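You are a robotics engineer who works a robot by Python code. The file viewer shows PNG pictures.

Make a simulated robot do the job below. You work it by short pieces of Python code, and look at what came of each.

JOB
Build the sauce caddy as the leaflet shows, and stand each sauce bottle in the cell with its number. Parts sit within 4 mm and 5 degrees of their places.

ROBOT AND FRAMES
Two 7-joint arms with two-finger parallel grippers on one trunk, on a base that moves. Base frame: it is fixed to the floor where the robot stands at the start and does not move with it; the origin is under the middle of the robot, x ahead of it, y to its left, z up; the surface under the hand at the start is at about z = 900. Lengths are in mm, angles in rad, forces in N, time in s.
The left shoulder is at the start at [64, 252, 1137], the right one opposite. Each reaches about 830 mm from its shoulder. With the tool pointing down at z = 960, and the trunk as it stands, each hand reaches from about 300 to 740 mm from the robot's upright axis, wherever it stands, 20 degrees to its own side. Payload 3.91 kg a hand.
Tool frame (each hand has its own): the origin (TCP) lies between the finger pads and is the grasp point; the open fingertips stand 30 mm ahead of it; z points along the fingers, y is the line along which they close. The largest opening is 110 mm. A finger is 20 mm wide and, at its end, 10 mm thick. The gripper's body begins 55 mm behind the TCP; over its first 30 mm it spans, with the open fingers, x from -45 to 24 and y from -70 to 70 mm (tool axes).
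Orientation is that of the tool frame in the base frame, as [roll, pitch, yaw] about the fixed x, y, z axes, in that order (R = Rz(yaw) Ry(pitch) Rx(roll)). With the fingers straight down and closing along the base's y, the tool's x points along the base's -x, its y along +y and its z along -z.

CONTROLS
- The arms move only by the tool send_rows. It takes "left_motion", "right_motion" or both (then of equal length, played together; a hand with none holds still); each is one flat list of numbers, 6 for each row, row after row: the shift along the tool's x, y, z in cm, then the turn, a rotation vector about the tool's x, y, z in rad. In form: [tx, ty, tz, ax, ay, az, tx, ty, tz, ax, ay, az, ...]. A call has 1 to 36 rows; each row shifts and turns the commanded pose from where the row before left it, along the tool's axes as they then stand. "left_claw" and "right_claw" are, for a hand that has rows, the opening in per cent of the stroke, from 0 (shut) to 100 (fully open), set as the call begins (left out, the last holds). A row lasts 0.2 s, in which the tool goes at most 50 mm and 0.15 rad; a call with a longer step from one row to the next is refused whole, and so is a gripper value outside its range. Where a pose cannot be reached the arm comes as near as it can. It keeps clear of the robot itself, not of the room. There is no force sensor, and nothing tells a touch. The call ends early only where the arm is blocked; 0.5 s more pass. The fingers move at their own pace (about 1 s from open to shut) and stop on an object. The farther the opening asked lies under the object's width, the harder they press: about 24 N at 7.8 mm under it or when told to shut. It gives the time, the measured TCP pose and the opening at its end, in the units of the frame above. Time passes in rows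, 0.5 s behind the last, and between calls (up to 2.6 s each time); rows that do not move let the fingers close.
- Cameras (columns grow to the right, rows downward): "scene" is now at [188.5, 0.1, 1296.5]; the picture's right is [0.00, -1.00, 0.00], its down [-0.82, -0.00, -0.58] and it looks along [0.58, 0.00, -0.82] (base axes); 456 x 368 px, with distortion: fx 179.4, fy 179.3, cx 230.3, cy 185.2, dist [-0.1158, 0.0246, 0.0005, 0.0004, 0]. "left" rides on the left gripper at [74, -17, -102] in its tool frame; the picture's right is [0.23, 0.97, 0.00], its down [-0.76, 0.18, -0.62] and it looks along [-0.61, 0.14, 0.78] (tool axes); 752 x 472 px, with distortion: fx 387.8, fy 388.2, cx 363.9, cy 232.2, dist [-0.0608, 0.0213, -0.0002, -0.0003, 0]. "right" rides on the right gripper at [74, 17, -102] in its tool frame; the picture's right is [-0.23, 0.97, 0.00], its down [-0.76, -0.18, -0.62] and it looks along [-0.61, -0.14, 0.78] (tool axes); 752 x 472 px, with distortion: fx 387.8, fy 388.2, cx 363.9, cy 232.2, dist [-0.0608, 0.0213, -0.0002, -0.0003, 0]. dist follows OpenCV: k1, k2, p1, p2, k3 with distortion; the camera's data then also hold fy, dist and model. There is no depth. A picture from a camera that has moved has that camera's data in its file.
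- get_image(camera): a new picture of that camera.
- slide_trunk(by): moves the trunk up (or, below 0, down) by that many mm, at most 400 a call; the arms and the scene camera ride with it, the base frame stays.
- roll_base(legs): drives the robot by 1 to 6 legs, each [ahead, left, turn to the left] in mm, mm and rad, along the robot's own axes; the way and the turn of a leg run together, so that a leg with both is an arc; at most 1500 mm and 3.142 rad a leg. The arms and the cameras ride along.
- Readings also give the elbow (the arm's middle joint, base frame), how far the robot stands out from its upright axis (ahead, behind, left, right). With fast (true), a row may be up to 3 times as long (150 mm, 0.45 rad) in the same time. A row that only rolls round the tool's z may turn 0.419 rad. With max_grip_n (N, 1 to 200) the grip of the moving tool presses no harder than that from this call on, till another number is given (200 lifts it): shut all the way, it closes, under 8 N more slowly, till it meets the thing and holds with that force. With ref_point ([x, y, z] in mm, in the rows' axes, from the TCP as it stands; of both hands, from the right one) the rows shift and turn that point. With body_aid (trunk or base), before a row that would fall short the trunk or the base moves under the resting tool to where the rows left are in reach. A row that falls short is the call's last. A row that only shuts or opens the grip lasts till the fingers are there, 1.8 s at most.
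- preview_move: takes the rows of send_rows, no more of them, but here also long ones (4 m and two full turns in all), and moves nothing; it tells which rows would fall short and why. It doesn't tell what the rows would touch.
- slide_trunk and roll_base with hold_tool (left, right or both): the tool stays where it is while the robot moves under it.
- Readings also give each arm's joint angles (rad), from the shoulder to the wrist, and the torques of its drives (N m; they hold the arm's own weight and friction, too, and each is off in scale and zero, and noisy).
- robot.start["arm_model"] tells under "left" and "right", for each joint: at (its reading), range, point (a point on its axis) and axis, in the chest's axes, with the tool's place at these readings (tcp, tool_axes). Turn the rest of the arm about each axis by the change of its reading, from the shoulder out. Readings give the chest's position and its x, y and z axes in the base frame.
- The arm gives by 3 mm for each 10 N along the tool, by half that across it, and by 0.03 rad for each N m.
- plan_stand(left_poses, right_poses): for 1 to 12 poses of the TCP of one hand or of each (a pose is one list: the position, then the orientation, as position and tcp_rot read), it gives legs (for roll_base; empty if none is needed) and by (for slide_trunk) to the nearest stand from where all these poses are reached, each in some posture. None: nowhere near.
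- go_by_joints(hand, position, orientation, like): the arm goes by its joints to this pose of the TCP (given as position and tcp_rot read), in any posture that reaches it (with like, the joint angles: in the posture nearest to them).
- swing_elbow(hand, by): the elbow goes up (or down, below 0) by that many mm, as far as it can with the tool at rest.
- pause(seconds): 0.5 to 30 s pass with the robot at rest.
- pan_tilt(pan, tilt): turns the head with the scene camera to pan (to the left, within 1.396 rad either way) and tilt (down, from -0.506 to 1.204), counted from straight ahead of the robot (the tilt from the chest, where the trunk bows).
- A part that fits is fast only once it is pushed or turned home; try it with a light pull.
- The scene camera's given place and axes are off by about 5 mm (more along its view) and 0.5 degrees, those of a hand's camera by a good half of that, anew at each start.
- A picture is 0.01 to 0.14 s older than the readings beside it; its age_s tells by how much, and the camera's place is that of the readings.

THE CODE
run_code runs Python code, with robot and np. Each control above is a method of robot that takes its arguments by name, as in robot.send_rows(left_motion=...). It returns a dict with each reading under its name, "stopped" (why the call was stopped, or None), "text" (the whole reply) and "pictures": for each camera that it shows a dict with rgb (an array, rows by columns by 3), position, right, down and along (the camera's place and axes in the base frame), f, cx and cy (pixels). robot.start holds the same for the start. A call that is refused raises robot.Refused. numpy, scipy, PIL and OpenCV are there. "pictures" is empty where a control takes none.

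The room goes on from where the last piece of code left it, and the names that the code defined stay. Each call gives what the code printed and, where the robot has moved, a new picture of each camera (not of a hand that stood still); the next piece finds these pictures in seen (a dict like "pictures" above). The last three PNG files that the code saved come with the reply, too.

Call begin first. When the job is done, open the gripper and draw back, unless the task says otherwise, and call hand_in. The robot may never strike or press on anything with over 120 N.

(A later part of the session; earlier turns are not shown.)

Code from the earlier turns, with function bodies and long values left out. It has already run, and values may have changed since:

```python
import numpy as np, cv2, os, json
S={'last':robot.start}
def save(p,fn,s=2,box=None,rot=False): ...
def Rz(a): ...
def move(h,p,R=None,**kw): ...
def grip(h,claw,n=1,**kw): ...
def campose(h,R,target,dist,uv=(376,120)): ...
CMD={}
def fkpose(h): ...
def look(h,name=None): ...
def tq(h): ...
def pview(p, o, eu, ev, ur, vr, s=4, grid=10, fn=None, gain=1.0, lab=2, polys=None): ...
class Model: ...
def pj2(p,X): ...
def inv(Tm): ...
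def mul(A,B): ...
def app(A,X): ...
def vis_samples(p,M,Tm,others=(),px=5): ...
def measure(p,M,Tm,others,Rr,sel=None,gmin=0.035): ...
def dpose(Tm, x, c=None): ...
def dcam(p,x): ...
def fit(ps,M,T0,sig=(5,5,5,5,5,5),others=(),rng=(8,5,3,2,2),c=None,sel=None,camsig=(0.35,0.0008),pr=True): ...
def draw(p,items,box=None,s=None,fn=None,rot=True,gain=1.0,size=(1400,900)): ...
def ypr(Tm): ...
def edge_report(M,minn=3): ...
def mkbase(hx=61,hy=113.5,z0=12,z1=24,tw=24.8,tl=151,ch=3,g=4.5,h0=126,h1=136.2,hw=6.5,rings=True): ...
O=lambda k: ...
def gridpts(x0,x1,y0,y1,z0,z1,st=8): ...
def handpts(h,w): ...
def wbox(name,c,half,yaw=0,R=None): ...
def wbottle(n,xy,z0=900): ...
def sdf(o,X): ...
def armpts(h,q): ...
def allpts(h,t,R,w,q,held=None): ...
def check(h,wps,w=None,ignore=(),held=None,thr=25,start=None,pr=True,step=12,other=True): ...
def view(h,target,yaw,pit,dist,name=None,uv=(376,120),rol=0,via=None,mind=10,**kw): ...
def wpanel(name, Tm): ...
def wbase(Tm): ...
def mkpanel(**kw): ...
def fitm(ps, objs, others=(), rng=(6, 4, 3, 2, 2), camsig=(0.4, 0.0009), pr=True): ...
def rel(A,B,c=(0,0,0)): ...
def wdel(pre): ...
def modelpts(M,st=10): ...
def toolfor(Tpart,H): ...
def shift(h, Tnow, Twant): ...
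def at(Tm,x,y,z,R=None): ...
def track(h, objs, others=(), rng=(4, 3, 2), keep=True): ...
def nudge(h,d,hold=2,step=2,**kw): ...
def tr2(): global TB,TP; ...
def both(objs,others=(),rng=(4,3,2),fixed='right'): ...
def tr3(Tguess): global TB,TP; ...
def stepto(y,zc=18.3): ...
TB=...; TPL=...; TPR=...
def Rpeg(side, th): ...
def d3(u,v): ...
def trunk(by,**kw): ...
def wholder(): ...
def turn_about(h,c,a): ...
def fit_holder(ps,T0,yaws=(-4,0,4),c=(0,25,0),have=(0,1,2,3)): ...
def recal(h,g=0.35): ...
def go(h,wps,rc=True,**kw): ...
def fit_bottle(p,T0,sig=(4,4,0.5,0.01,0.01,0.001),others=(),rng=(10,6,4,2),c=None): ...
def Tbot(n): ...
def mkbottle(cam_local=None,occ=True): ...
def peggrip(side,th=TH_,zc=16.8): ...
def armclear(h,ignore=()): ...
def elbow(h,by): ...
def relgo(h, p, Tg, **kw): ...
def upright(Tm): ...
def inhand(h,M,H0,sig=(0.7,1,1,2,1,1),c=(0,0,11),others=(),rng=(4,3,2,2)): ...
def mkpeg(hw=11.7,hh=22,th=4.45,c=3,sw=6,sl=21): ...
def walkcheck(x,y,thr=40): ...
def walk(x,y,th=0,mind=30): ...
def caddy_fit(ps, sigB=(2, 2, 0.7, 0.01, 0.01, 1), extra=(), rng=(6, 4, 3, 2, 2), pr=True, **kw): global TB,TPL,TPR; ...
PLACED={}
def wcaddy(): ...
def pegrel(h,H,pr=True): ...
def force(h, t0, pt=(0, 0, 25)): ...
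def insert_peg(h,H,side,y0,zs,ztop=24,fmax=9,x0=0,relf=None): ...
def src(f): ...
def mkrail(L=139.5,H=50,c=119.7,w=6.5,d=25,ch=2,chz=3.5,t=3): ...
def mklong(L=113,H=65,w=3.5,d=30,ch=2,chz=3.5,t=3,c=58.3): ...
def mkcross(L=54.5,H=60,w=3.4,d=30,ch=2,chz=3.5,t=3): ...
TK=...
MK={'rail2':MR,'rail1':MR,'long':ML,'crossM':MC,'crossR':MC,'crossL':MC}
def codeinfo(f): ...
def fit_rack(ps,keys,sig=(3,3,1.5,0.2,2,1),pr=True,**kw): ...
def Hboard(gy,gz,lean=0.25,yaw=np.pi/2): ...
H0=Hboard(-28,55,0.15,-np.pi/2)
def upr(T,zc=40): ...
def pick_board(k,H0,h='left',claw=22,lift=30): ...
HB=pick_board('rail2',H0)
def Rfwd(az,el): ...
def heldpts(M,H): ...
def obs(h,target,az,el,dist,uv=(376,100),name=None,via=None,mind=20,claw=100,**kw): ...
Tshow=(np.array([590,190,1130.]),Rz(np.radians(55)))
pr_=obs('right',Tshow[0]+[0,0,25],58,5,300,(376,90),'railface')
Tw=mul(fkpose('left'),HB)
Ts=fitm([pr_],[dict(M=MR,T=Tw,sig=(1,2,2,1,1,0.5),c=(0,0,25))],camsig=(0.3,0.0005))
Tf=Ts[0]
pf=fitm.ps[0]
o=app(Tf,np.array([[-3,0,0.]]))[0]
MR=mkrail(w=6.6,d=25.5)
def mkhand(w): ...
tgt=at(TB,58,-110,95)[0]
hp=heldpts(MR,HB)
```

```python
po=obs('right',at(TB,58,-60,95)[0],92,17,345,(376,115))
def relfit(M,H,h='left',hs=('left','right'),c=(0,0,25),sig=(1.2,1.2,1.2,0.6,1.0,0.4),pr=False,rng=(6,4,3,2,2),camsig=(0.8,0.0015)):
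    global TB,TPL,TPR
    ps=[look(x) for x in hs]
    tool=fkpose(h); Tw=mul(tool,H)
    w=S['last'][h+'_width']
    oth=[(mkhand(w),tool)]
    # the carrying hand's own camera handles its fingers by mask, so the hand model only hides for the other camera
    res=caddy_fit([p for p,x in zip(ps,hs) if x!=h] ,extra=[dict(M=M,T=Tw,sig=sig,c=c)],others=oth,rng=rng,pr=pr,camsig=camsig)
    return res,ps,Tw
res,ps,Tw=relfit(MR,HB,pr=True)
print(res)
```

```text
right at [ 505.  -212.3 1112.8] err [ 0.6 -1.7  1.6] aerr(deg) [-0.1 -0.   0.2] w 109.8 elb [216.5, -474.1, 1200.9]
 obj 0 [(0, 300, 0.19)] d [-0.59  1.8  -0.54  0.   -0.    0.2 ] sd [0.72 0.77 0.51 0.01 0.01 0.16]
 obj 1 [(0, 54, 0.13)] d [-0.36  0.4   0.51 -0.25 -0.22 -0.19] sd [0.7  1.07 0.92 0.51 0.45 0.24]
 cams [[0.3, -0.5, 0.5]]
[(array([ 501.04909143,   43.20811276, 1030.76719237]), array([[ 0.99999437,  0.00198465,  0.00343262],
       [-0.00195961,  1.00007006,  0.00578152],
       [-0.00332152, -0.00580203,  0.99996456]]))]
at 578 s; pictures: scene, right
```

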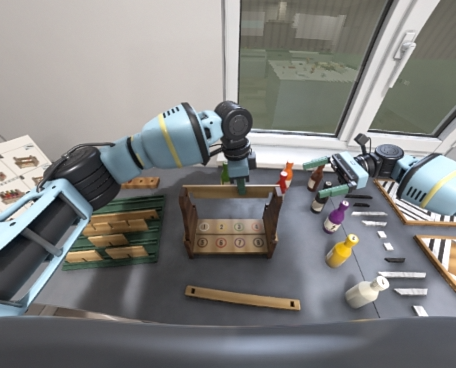

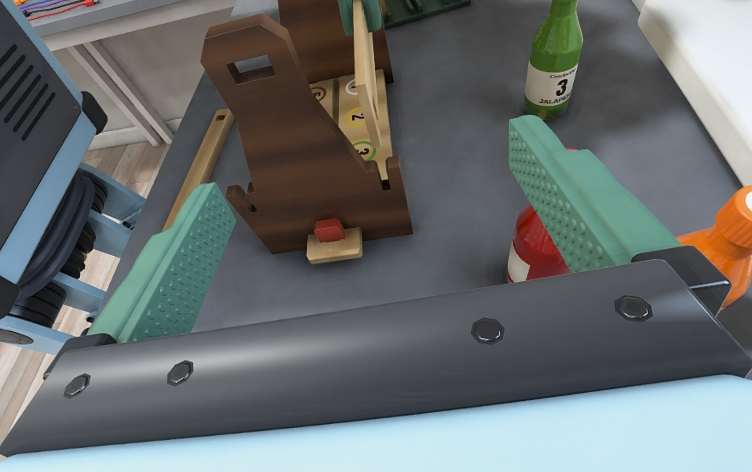

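```python
from scipy.spatial.transform import Rotation as Rot
def ortn(T): return (np.array(T[0],float),Rot.from_matrix(T[1]).as_matrix())
def mkhand(w):
    M=Model()
    for s in (1,-1):
        a,b=sorted((s*w/2,s*(w/2+14)))
        M.box(-11,11,a,b,-55,31,edges=False)
    M.box(-47,25,-68,68,-150,-53,edges=False)
    return M
def relfit(M,H,h='left',hs=('left','right'),c=(0,0,25),sig=(1.2,1.2,1.2,0.6,1.0,0.4),pr=False,rng=(5,3,2,2),camsig=(0.8,0.0015),sel=None):
    global TB,TPL,TPR
    ps=[look(x) for x in hs]
    tool=ortn(fkpose(h)); Tw=ortn(mul(tool,H))
    oth=[(mkhand(S['last'][h+'_width']),tool)]
    res=caddy_fit(ps,extra=[dict(M=M,T=Tw,sig=sig,c=c,sel=sel)],others=oth,rng=rng,pr=pr,camsig=camsig)
    TB=ortn(TB);TPL=ortn(TPL);TPR=ortn(TPR)
    relfit.T=ortn(res[0]); relfit.ps=fitm.ps
    return mul(inv(TB),relfit.T)
def ends(Tr,pts):
    return ' '.join(str(np.round(x,2)) for x in app(Tr,np.array(pts,float)))
HB=ortn(HB)
go('left',[toolfor(at(TB,58.3,0,102),HB)],held=hp,mind=2,step=8)
Tr=relfit(MR,HB,pr=True); print(ypr(Tr)); print(ends(Tr,[(0,-119.7,0),(0,119.7,0)]))
for p,f,b in zip(relfit.ps,'ab',[(130,0,480,300),(250,0,480,280)]):
    draw(p,[(caddy_fit.M,TB),(MR,relfit.T)],box=b,s=3.5,fn='/tmp/%s.png'%f,rot=False)
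```

```text
near left ('held', 'PR_0') (6.2, [498.0, 17.0, 1056.0])
  near left ('held', 'PL_0') (6.4, [498.0, 17.0, 1056.0])
  near left ('held', 'PR_1') (8.9, [498.0, 17.0, 1056.0])
  near left ('held', 'PL_1') (9.5, [498.0, 17.0, 1056.0])
  near left ('held', 'PR_2') (16.0, [498.0, 17.0, 1056.0])
  near left ('held', 'PL_2') (16.6, [498.0, 17.0, 1056.0])
left at [ 499.7   17.8 1056. ] err [ 1.8  0.6 -0.2] aerr(deg) [-0.1  0.2  0. ] w 5.2 elb [362.2, 319.1, 1211.3]
 obj 0 [(0, 401, 0.41), (1, 308, 0.19)] d [ 0.45 -0.11  0.12  0.   -0.   -0.02] sd [0.55 0.55 0.44 0.01 0.01 0.13]
 obj 1 [(0, 152, 0.15), (1, 41, 0.42)] d [-0.43  0.52  0.41 -0.05  2.11 -0.15] sd [0.52 0.91 0.72 0.47 0.21 0.18]
 cams [[-0.5, 0.2, -0.8], [0.6, -0.4, 0.5]]
p [ 57.71   0.6  101.13] rpy(deg) [-0.23  1.44 -0.  ]
[  57.72 -119.1   101.62] [ 57.7  120.3  100.64]
at 579 s; pictures: scene, left, a.png, b.png
```

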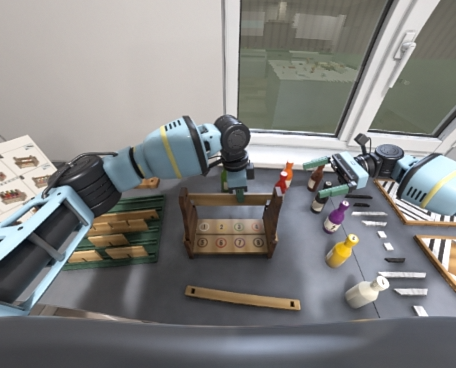

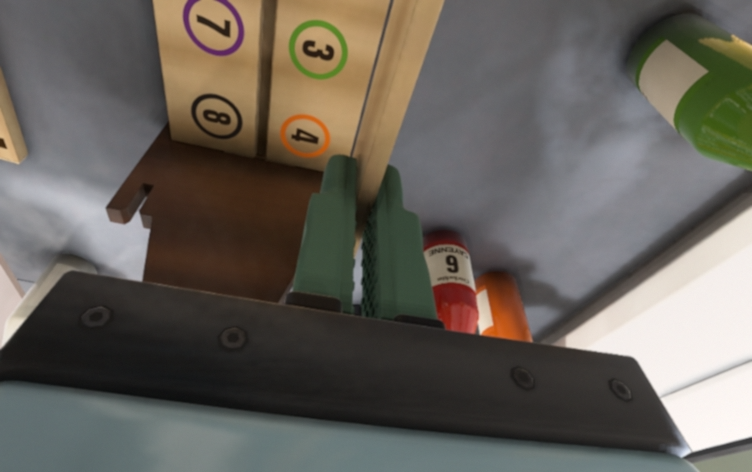

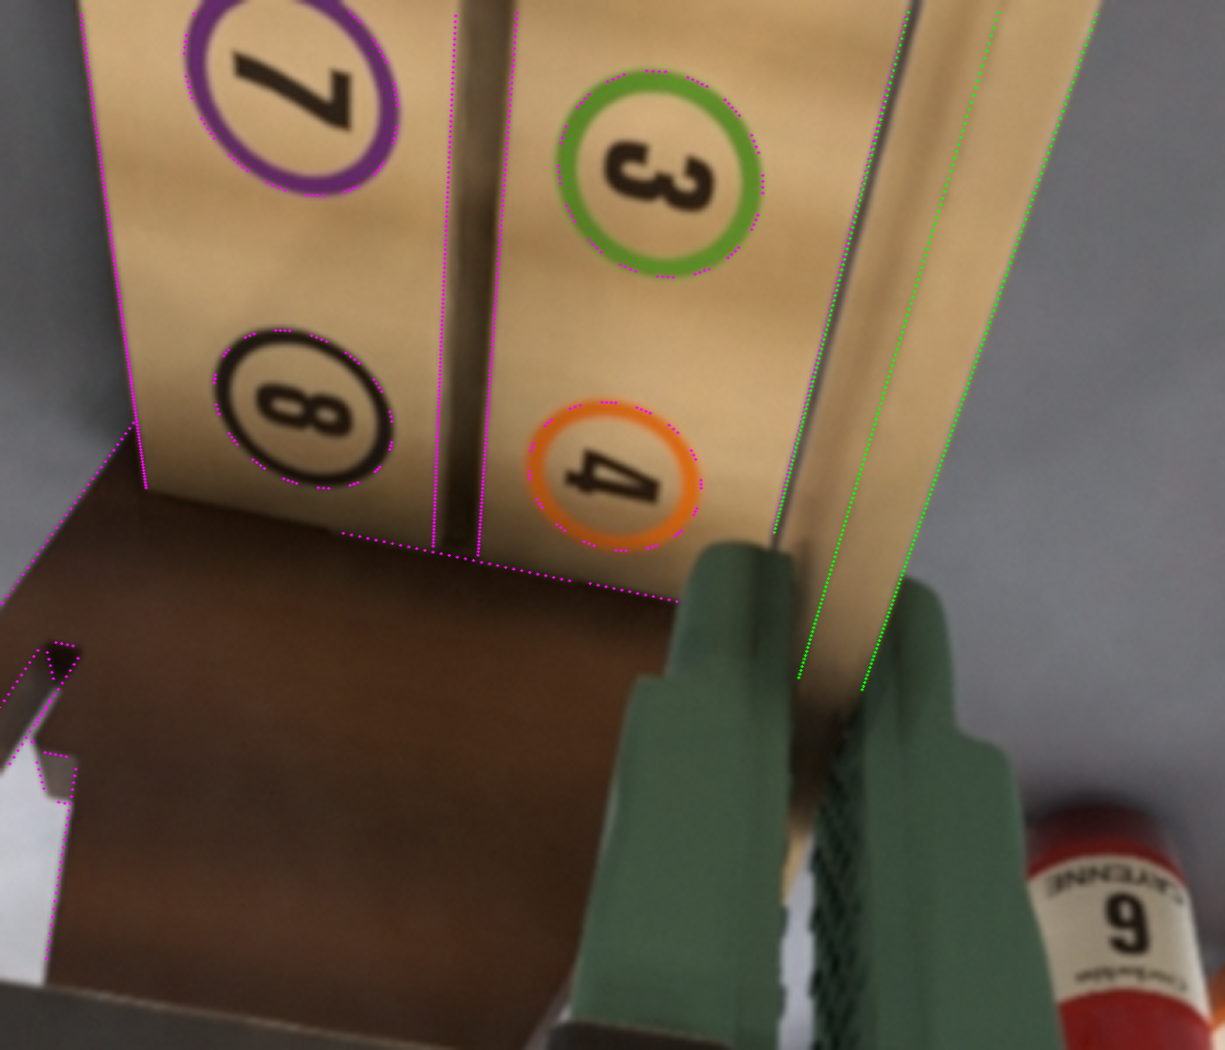

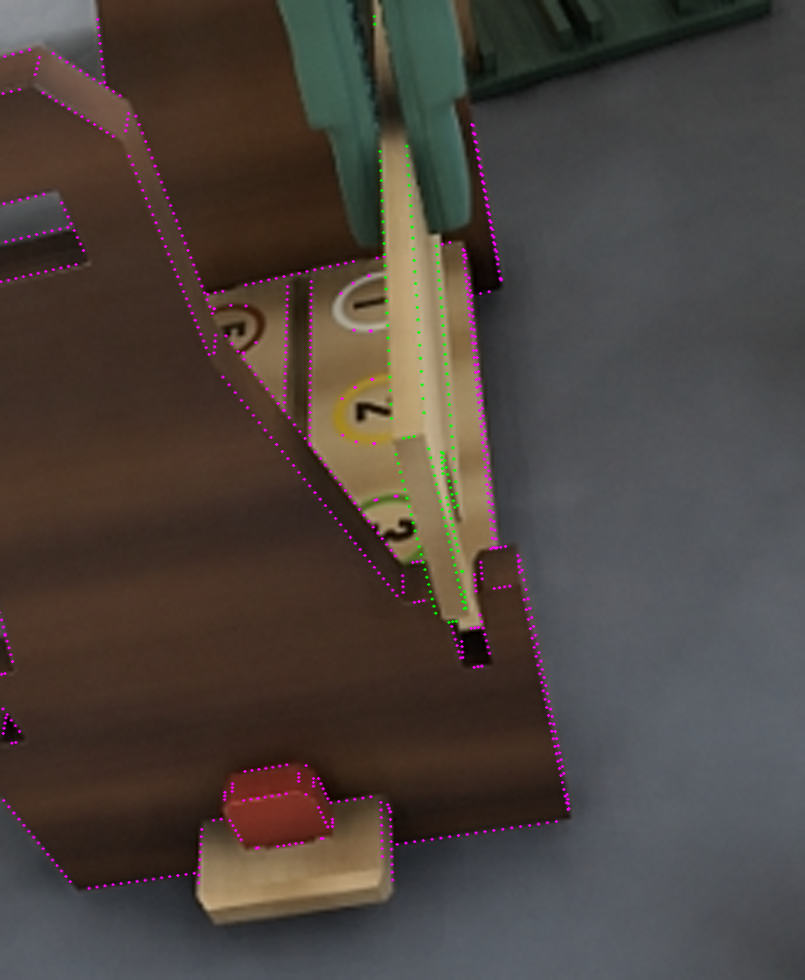

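```python
def relL(M,H,h='left',pr=False,rng=(4,3,2,2)):
    global TB,TPL,TPR
    p=look(h); Tw=ortn(mul(p['tool'],H))
    caddy_fit([p],others=[(M,Tw)],rng=rng,pr=pr,camsig=(0.02,0.0002))
    TB=ortn(TB);TPL=ortn(TPL);TPR=ortn(TPR)
    relL.p=fitm.ps[0]; relL.T=Tw; relL.n=sum(len(r) for r in fitm.rs); relL.res=np.median(np.abs(np.concatenate(fitm.rs)))
    return mul(inv(TB),Tw)
def relR(M,H,h='left',o='right',sig=(1.5,1.5,1.5,0.5,0.3,0.25),c=(0,0,25),pr=False,rng=(5,3,2,2),sel=None):
    global TB,TPL,TPR
    keep=(TB,TPL,TPR)
    p=look(o); tool=ortn(fkpose(h)); Tw=ortn(mul(tool,H))
    res=caddy_fit([p],extra=[dict(M=M,T=Tw,sig=sig,c=c,sel=sel)],others=[(mkhand(S['last'][h+'_width']),tool)],rng=rng,pr=pr,camsig=(1.0,0.002))
    relR.TB=ortn(TB); relR.T=ortn(res[0]); relR.p=fitm.ps[0]
    TB,TPL,TPR=keep
    return mul(inv(relR.TB),relR.T)
E2=[(0,-119.7,0),(0,119.7,0)]
def rep():
    a=relL(MR,HB); b=relR(MR,HB)
    print('L',ypr(a),ends(a,E2),relL.n,round(relL.res,2)); print('R',ypr(b),ends(b,E2))
    return a,b
a,b=rep()
```

```text
L p [ 58.73   0.33 100.27] rpy(deg) [-0.17  0.2  -0.02] [  58.69 -119.37  100.63] [ 58.77 120.02  99.92] 402 0.38
R p [ 58.75  -0.43 100.49] rpy(deg) [-0.23  0.18  0.02] [  58.79 -120.13  100.98] [ 58.7  119.27 100.01]
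at 579 s; pictures: none, as the robot has not moved
```

```python
def avgT(a,b,wb=0.5):
    rv=Rot.from_matrix(a[1].T@b[1]).as_rotvec()
    return (a[0]*(1-wb)+b[0]*wb, a[1]@Rot.from_rotvec(rv*wb).as_matrix())
def lower(M,H,Tgoal,zs,est,h='left',fmax=7,gain=0.7,t0=None,E=None,rot=True):
    """Tgoal: part pose in caddy frame; zs: heights of the part's origin"""
    if t0 is None: t0=tq(h)
    Tn=est()
    for z in zs:
        want=(np.array([Tgoal[0][0],Tgoal[0][1],z]),Tgoal[1])
        d=want[0]-Tn[0]; d[:2]*=gain
        rv=Rot.from_matrix(want[1]@Tn[1].T).as_rotvec()*(gain if rot else 0)
        # in the base frame
        pc,Rc=CMD[h]; ow=app(TB,Tn[0][None])[0]
        dR=Rot.from_rotvec(TB[1]@rv).as_matrix()
        pn=ow+dR@(pc-ow)+TB[1]@d
        move(h,pn,dR@Rc,step=4,hold=1,quiet=True)
        F=force(h,t0); Tn=est()
        print(z,ypr(Tn),'F',np.round(F,1), ends(Tn,E) if E else '')
        if np.linalg.norm(F)>fmax: print('force stop'); break
    return Tn
est=lambda: avgT(relL(MR,HB),relR(MR,HB))
t0=tq('left')
Tn=lower(MR,HB,(np.array([58.3,0,44.5]),np.eye(3)),[97,92,84,76,73],est,t0=t0)
save(relR.p,'/tmp/b.png',s=5,box=(300,60,450,230))
```

```text
97 p [57.79  0.71 97.97] rpy(deg) [ 0.41 -0.33 -0.05] F [-0.8  0.4  0.7] 
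92 p [58.77  0.58 91.39] rpy(deg) [-0.03 -0.03  0.03] F [-0.  -0.3 -0.5] 
84 p [59.21 -0.52 85.63] rpy(deg) [ 0.05 -0.09 -0.02] F [-0.3  0.5  0.9] 
76 p [ 5.823e+01 -5.000e-02  7.517e+01] rpy(deg) [-0.1  -0.04 -0.05] F [-0.3  0.4  0.9] 
73 p [58.22  0.26 73.08] rpy(deg) [-0.02 -0.05  0.03] F [-0.4  0.5  0.8]
at 583 s; pictures: scene, left, b.png
```

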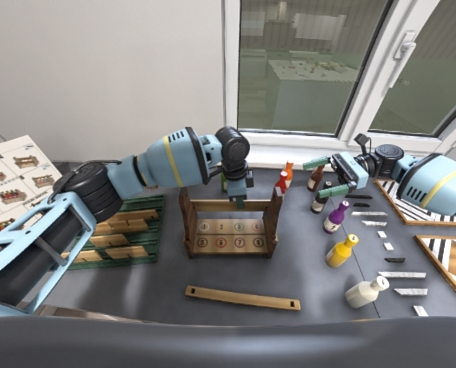

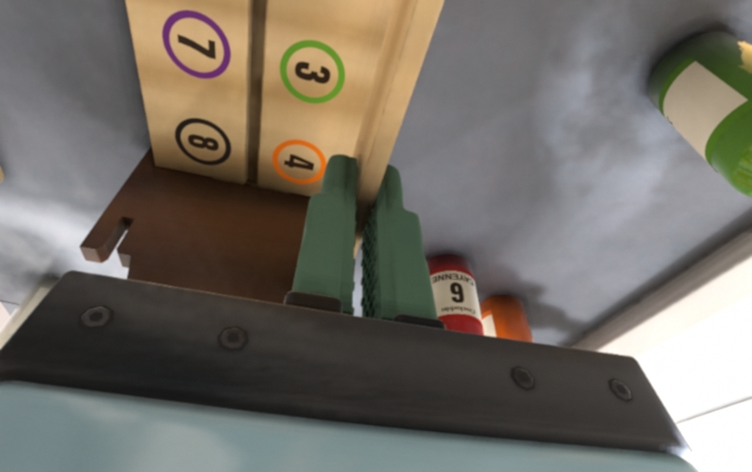

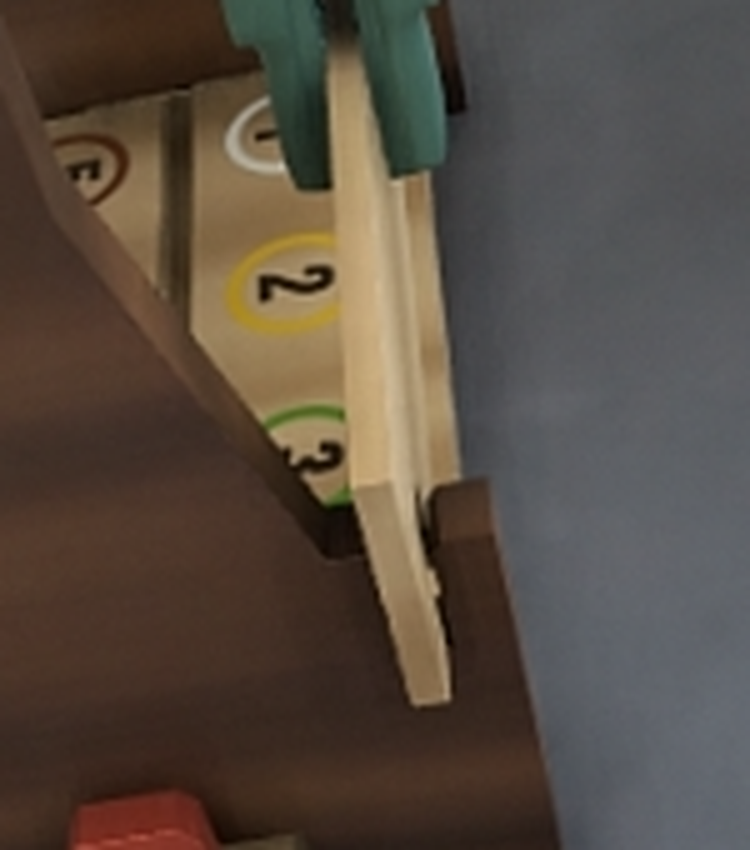

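```python
np.set_printoptions(suppress=True)
Tn=lower(MR,HB,(np.array([58.3,0,44.5]),np.eye(3)),[70,67,64,58,52,47,45,44,43],est,t0=t0,gain=0.5)
save(relR.p,'/tmp/b.png',s=5,box=(300,60,450,230))
```

```text
70 p [58.14  0.27 69.62] rpy(deg) [ 0.05  0.01 -0.  ] F [-0.4  0.4  0.1] 
67 p [58.26 -0.2  66.68] rpy(deg) [ 0.01 -0.01  0.01] F [-0.3  0.7  1. ] 
64 p [58.23  0.79 64.24] rpy(deg) [ 0.02 -0.   -0.01] F [-0.1  0.2  0.5] 
58 p [58.3  -0.47 58.69] rpy(deg) [-0.04 -0.07 -0.03] F [-0.5  0.8  1.7] 
52 p [58.08 -0.44 52.32] rpy(deg) [-0.01 -0.    0.08] F [-0.5  0.9  1.4] 
47 p [58.14  0.42 46.56] rpy(deg) [ 0.   -0.06  0.07] F [-0.1  0.5  0.6] 
45 p [57.7   0.02 44.47] rpy(deg) [-0.06 -0.02  0.13] F [0.5 0.3 0.5] 
44 p [57.78 -0.01 44.25] rpy(deg) [-0.03 -0.1   0.12] F [0.  0.6 2.8] 
43 p [57.93 -0.37 44.56] rpy(deg) [-0.02 -0.02  0.1 ] F [-1.5  0.6  5.6]
at 588 s; pictures: scene, left, b.png
```

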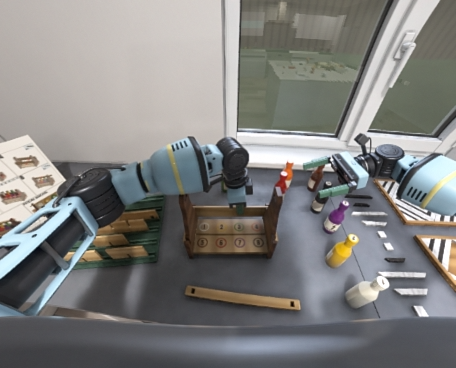

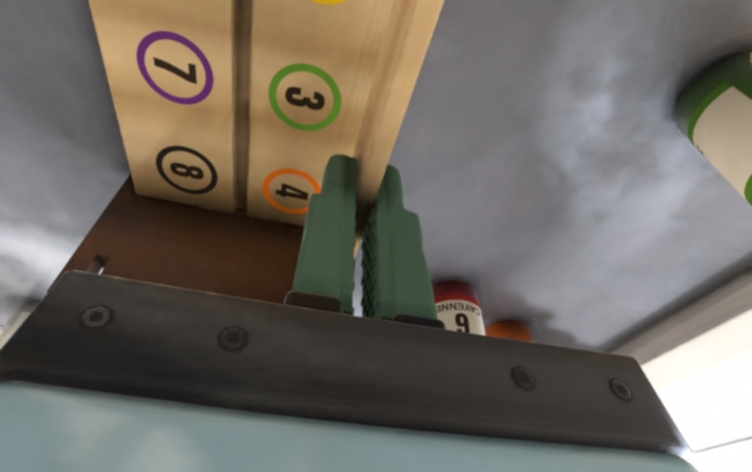

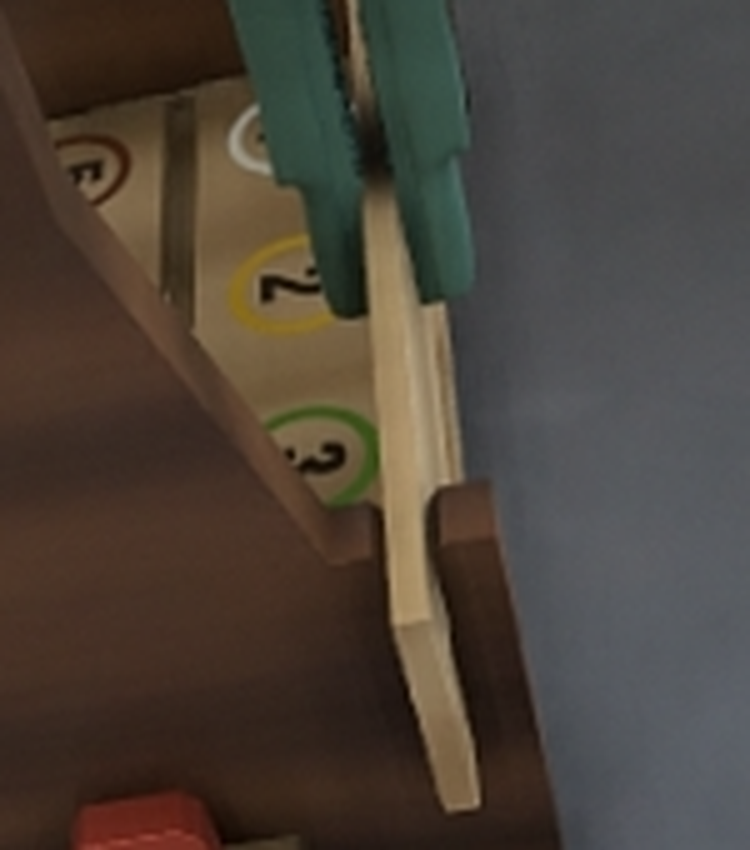

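```python
nudge('left',[0,0,1.3])
grip('left',22,2)
PLACED['railF']=(MR,(np.array([58.3,0,44.5]),np.eye(3)))
PBOX={'railF':((58.3,0,69.5),(3,139.5,25))}
_wcaddy0=wcaddy
def wcaddy():
    _wcaddy0()
    for k,(c,hf) in PBOX.items(): wbox('c_'+k,app(TB,np.array([c],float))[0],hf,R=TB[1])
wcaddy()
p0,R0=CMD['left']
go('left',[(p0+[0,0,40],R0)],mind=3,ignore=['c_railF'],step=12,quiet=True)
pv=look('right'); caddy_fit([pv],camsig=(1,0.002)); draw(fitm.ps[0],[(caddy_fit.M,TB)],box=(200,0,480,280),s=3.5,fn='/tmp/a.png',rot=False)
Tp=toolfor(upr(TK['rail1']),H0)
go('left',[(p0+[10,0,170],R0),(np.array([510,330,1170.]),Tp[1]),(Tp[0]+[0,0,75],Tp[1])],mind=12)
pd_=look('left','rkE')
fit_rack([pd_],['rail1','long'],sig=(1.5,1.5,0.7,0.1,1,0.3))
draw(fitm.ps[0],[(MK[k],TK[k]) for k in TK if k!='rail2'],box=(100,0,500,330),s=3,fn='/tmp/b.png',rot=False)
```

```text
left w 24.3
  near left ('finger', 'in_railF') (9.6, [499.0, 17.0, 1009.0])
  near left ('fore', 'PL_4') (12.0, [499.0, 17.0, 1009.0])
  near left ('fore2', 'PL_4') (19.8, [499.0, 17.0, 1009.0])
 obj 0 [(0, 387, 0.19)] d [-0.78  1.99 -0.29  0.   -0.   -0.08] sd [1.04 0.94 0.58 0.01 0.01 0.2 ]
 cams [[0.2, -0.5, 0.6]]
left at [ 495.9  411.6 1037.2] err [-0.2 -0.6 -0.8] aerr(deg) [ 0.1 -0.1 -0. ] w 24.3 elb [215.0, 574.7, 1210.0]
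 obj 0 [(0, 241, 0.2)] d [ 0.63  0.12  0.44 -0.   -0.03 -0.01] sd [0.6  1.49 0.67 0.1  0.95 0.12]
 obj 1 [(0, 96, 0.15)] d [ 0.25  0.72 -0.12 -0.    0.17 -0.05] sd [0.58 0.55 0.61 0.1  0.69 0.18]
 cams [[-0.1, -0.1, -0.1]]
rail1 p [492.63 440.07 908.46] rpy(deg) [-0.01  0.11  8.23]
long p [446.1  433.96 907.66] rpy(deg) [0.02 0.05 8.24]
at 597 s; pictures: scene, left, a.png, b.png
```

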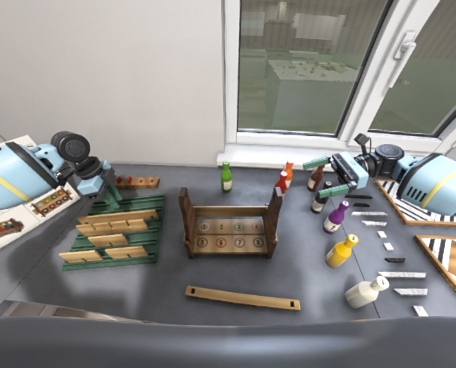

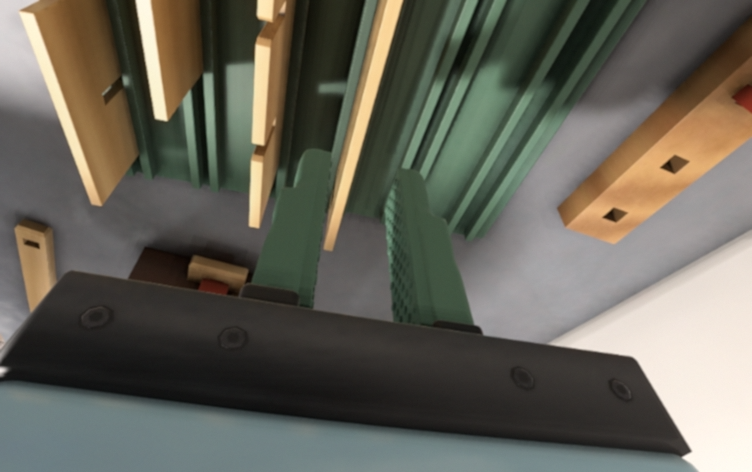

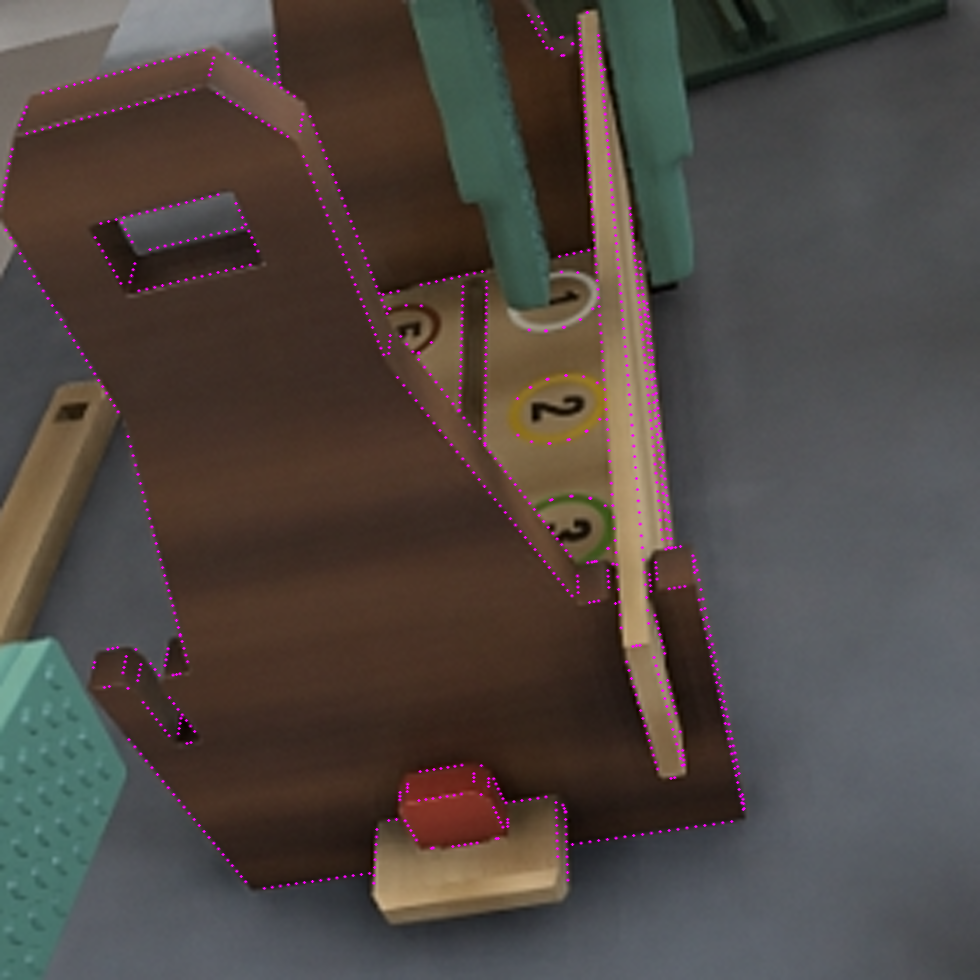

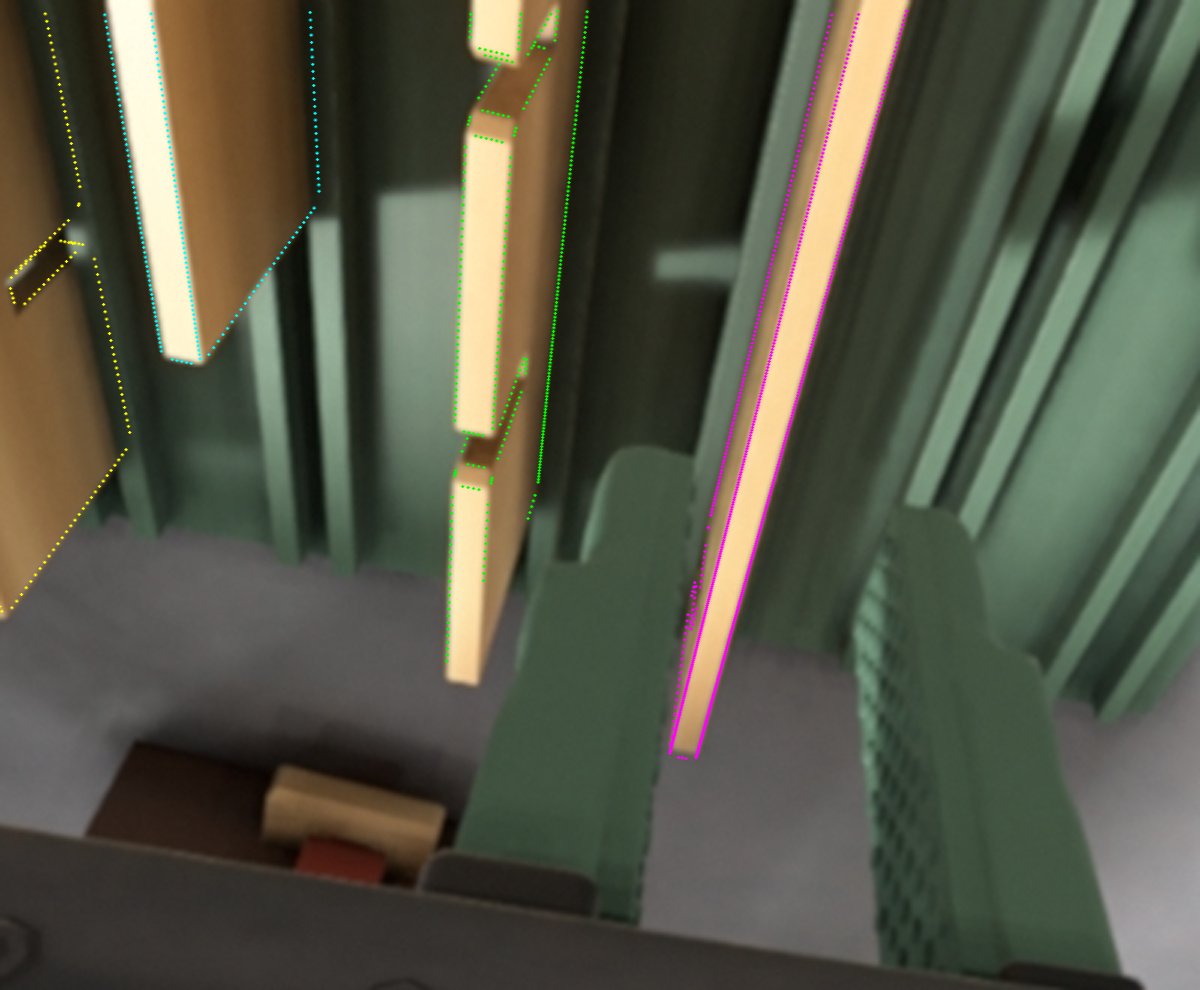

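```python
wcaddy=_wcaddy0; wdel('c_railF'); wcaddy()
HB=ortn(pick_board('rail1',H0)); print(ypr(HB))
hp=heldpts(MR,HB)
po=obs('right',at(TB,-58,-80,95)[0],82,22,320,(376,115))
p0,R0=CMD['left']
go('left',[(p0+[0,0,150],R0),toolfor(at(TB,-50,330,225),HB),toolfor(at(TB,-85,200,215),HB),toolfor(at(TB,-75,0,200),HB),toolfor(at(TB,-62,0,130),HB)],held=hp,mind=8)
armclear('left'); print(S['last']['left_joint angles'])
```

```text
near left ('finger', 'long') (13.9, [497.0, 412.0, 963.0])
  near left ('finger', 'rack') (17.3, [497.0, 412.0, 963.0])
left at [497.1 410.9 964. ] err [ 0.4 -1.5  0.5] aerr(deg) [ 0.1 -0.1 -0. ] w 24.3 elb [216.0, 568.6, 1180.9]
pos err [ 1.05 -1.05 -0.29]
left w 5.4
F after grip [-0.3 -0.  -0.1]
3 F [ 0.6  0.  -1.7]
5 F [ 0.2  0.4 -0.5]
22 F [ 0.6 -0.  -1. ]
p [37.23 -1.17 50.06] rpy(deg) [-171.42   -0.24   90.05]
right at [ 356.2 -195.  1111.9] err [-0.2  2.3  1.3] aerr(deg) [-0.  -0.   0.1] w 109.8 elb [75.5, -529.8, 1232.6]
  near left ('held', 'PL_1') (16.5, [378.0, 17.0, 1084.0])
  near left ('held', 'PR_1') (16.8, [378.0, 17.0, 1084.0])
  near left ('held', 'PL_2') (19.7, [378.0, 17.0, 1084.0])
  near left ('held', 'PR_2') (20.3, [378.0, 17.0, 1084.0])
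left at [ 377.8   16.5 1083.6] err [-0.3 -0.5 -0.9] aerr(deg) [ 0.2  0.1 -0.2] w 5.4 elb [360.6, 349.7, 1228.8]
left arm clearance [(80, 'fore', 'PL_4'), (85, 'fore2', 'PL_4'), (132, 'fore', 'PL_3')]
[1.682, 0.241, -1.424, 1.855, 1.532, -1.566, 0.038]
at 611 s; pictures: scene, right, left
```

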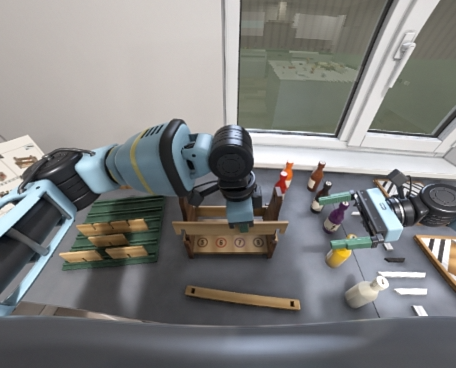

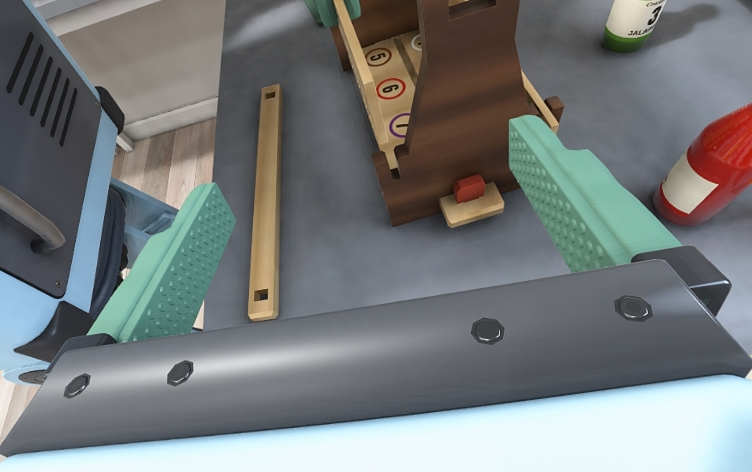

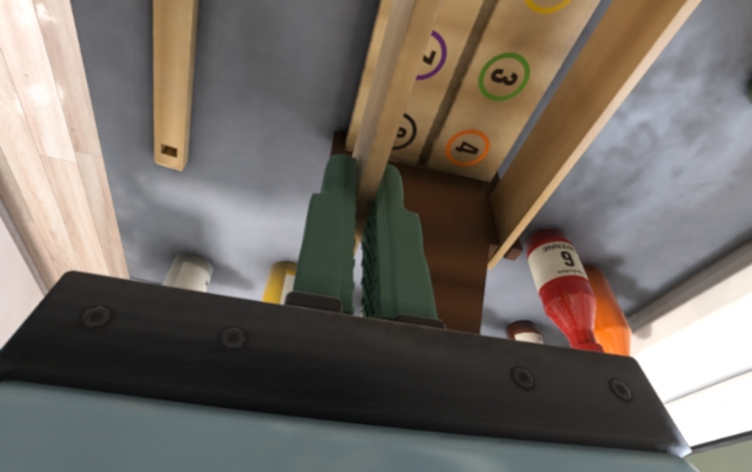

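```python
def flatH(H):
    t,R=H; s=np.sign(R[1,0]); x=np.array([0,s,0.]); z=R[:,2].copy(); z[1]=0; z/=np.linalg.norm(z); y=np.cross(z,x)
    return (np.array([t[0],0,t[2]]),np.c_[x,y,z])
HB=flatH(HB); hp=heldpts(MR,HB)
go('left',[toolfor(at(TB,-58.3,0,103),HB)],held=hp,mind=2,step=8,quiet=True)
a,b=rep()
draw(relL.p,[(caddy_fit.M,TB),(MR,relL.T)],box=(300,0,650,300),s=3.5,fn='/tmp/a.png',rot=False)
draw(relR.p,[(caddy_fit.M,relR.TB),(MR,relR.T)],box=(300,0,540,240),s=4,fn='/tmp/b.png',rot=False)
```

```text
near left ('held', 'PR_0') (7.2, [381.0, 17.0, 1057.0])
  near left ('held', 'PL_0') (7.6, [381.0, 17.0, 1057.0])
  near left ('held', 'PL_1') (9.1, [381.0, 17.0, 1057.0])
  near left ('held', 'PR_1') (9.6, [381.0, 17.0, 1057.0])
  near left ('held', 'PL_2') (16.1, [381.0, 17.0, 1057.0])
  near left ('held', 'PR_2') (16.6, [381.0, 17.0, 1057.0])
L p [-59.45   0.44 103.03] rpy(deg) [ 0.11 -0.21  0.04] [ -59.37 -119.26  102.79] [-59.53 120.14 103.27] 722 0.26
R p [-59.25  -0.44 103.4 ] rpy(deg) [ 0.01 -0.23  0.22] [ -58.8  -120.14  103.39] [-59.71 119.26 103.41]
at 613 s; pictures: scene, left, a.png, b.png
```

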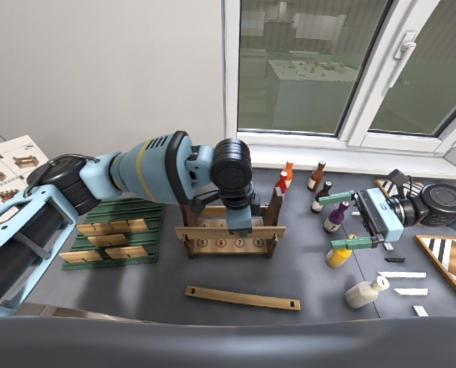

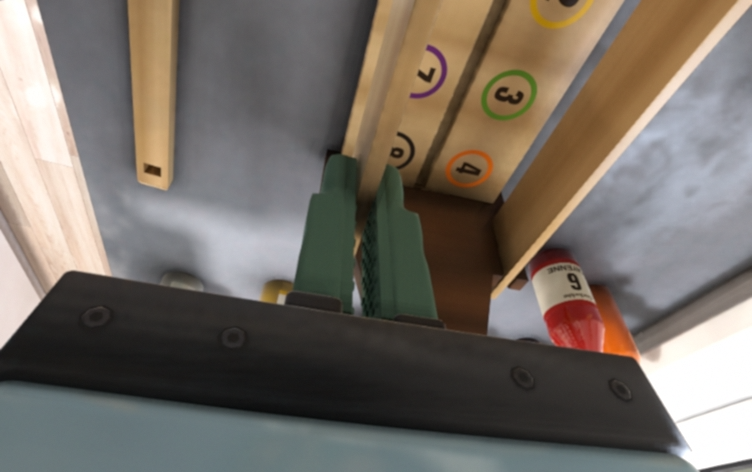

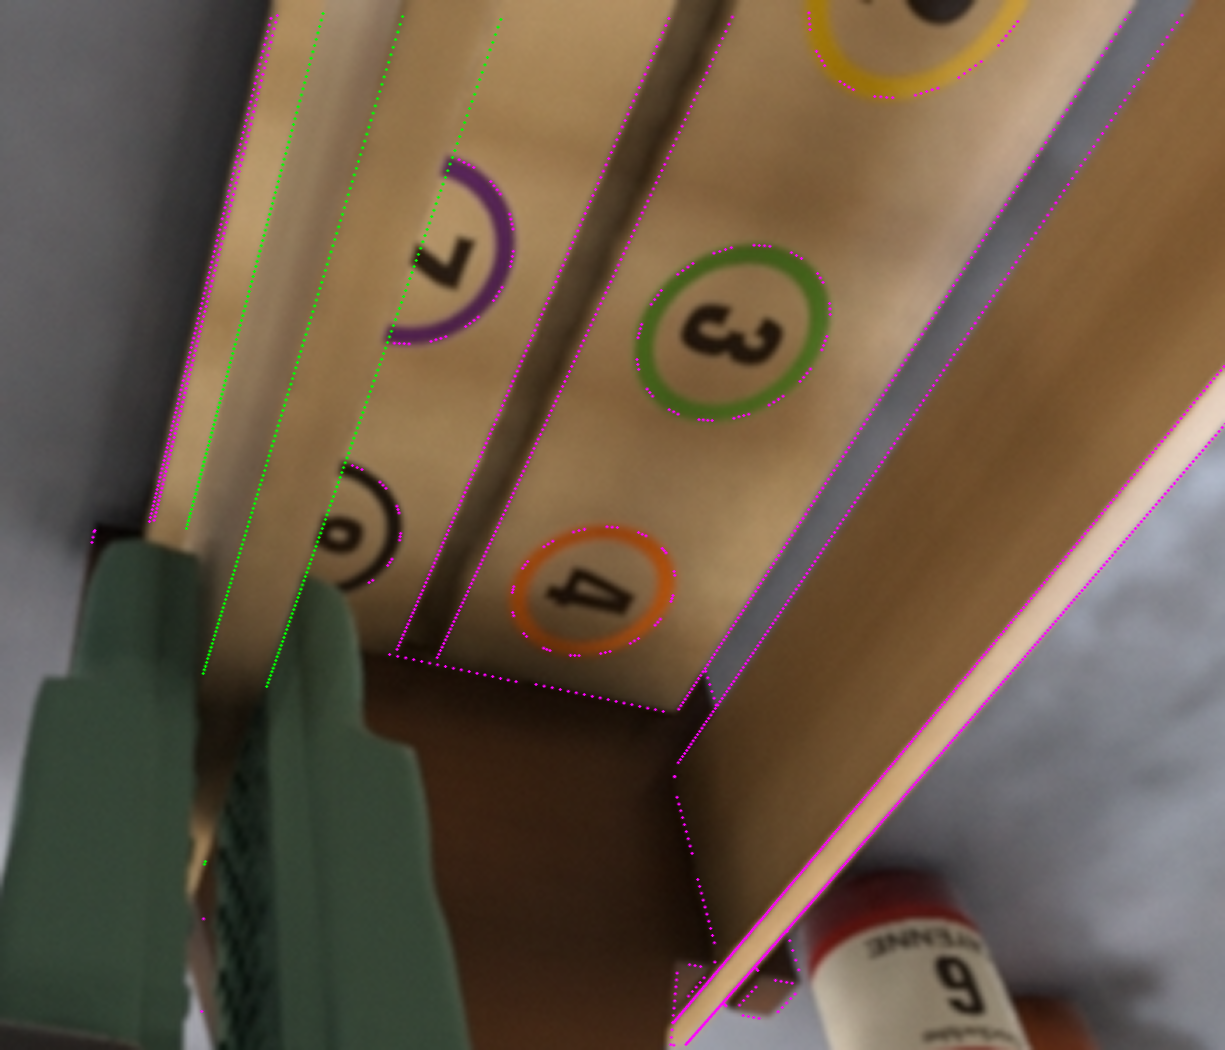

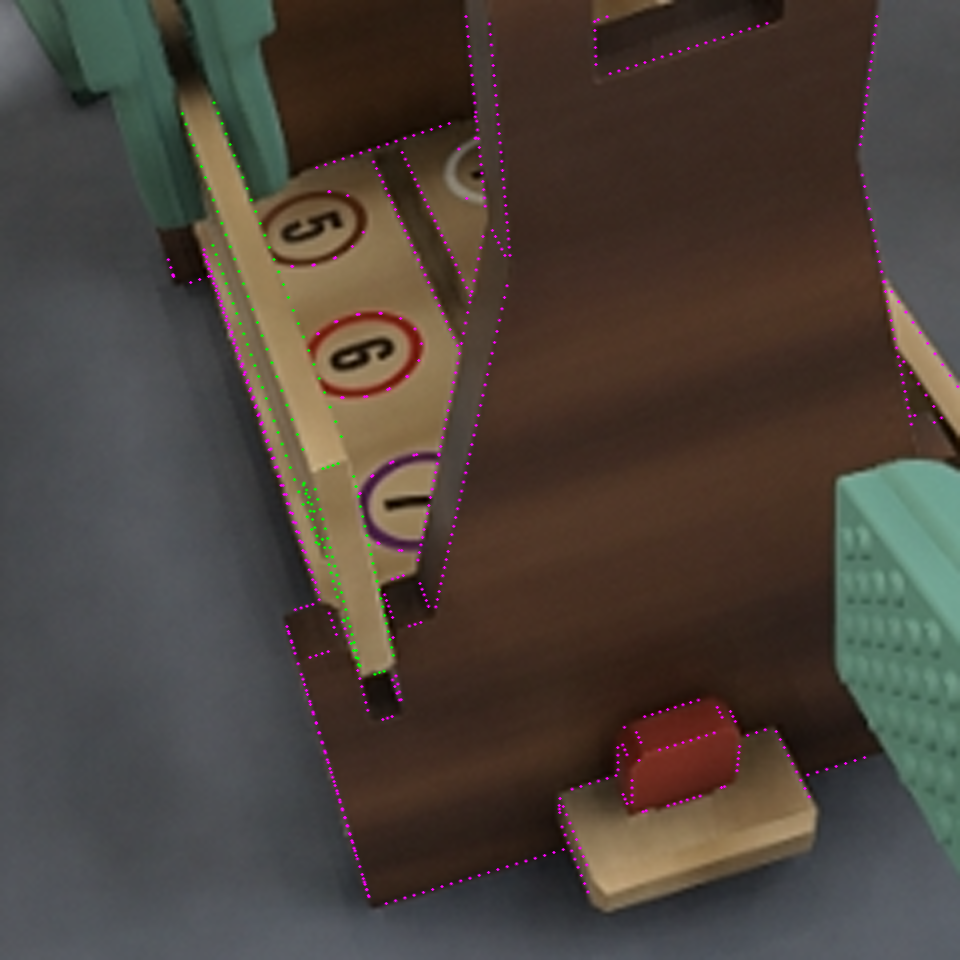

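```python
elbow('left',30)
check('left',[toolfor(at(TB,-58.3,0,44),HB)],thr=30)
t0=tq('left')
Tn=lower(MR,HB,(np.array([-58.3,0,44.5]),np.eye(3)),[99,93,84,76,73],est,t0=t0)
armclear('left')
```

```text
[358.8, 351.1, 1244.3] [1.747, 0.251, -1.567, 1.841, 1.564, -1.426, 0.026]
  near left ('fore', 'PL_4') (26.4, [382.0, 15.0, 999.0])
99 p [-59.75   0.08  98.46] rpy(deg) [0.08 0.11 0.19] F [-0.6  1.   1.8] 
93 p [-57.46   0.02  93.33] rpy(deg) [ 0.05 -0.33 -0.26] F [ 0.3 -0.1  0.2] 
84 p [-58.31   1.44  83.73] rpy(deg) [-0.01 -0.24 -0.14] F [-0.2  0.8  1.1] 
76 p [-58.33   0.8   75.51] rpy(deg) [-0.01  0.28 -0.11] F [-0.1  0.7  0.6] 
73 p [-58.3   -0.46  73.33] rpy(deg) [-0.03  0.33 -0.09] F [-0.   0.9  0.8] 
left arm clearance [(47, 'fore', 'PL_4'), (62, 'fore2', 'PL_4'), (98, 'fore', 'PL_3')]
at 617 s; pictures: scene, left
```

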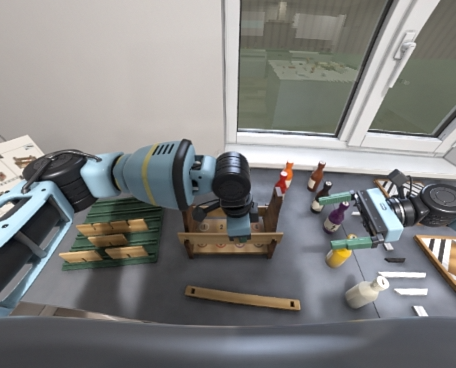

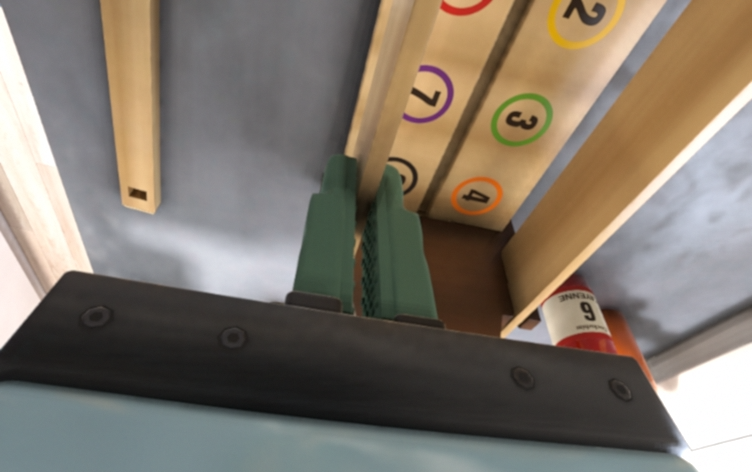

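```python
Tn=lower(MR,HB,(np.array([-58.3,0,44.5]),np.eye(3)),[70,67,64,58,52,47,45,44,43],est,t0=t0,gain=0.4)
armclear('left')
save(relR.p,'/tmp/b.png',s=5,box=(320,40,470,220))
```

```text
70 p [-58.71  -0.65  69.37] rpy(deg) [-0.07 -0.2   0.36] F [0.2 0.4 0.9] 
67 p [-58.48  -0.52  68.02] rpy(deg) [ 0.01 -0.27  0.23] F [0.2 1.1 2.3] 
64 p [-58.11   0.11  63.14] rpy(deg) [-0.04  0.39  0.21] F [-0.7 -0.   1.1] 
58 p [-57.67  -0.41  57.67] rpy(deg) [-0.05 -0.21 -0.13] F [-0.4  1.1  0.9] 
52 p [-58.13  -0.83  52.79] rpy(deg) [-0.14 -0.23 -0.2 ] F [0.4 0.4 0.3] 
47 p [-58.4   -0.01  45.83] rpy(deg) [-0.13  0.21  0.27] F [ 0.4 -0.2  0.8] 
45 p [-58.37   0.11  45.6 ] rpy(deg) [-0.1   0.22  0.29] F [ 0.6 -0.5  1. ] 
44 p [-58.33  -0.07  45.57] rpy(deg) [ 0.1  -0.1  -0.05] F [ 0.5 -1.2  3.3] 
43 p [-58.29  -0.5   45.69] rpy(deg) [ 0.08 -0.07 -0.12] F [ 0.5 -0.   7.6] 
force stop
left arm clearance [(27, 'fore', 'PL_4'), (45, 'fore2', 'PL_4'), (76, 'fore', 'PL_3')]
at 623 s; pictures: scene, left, b.png
```

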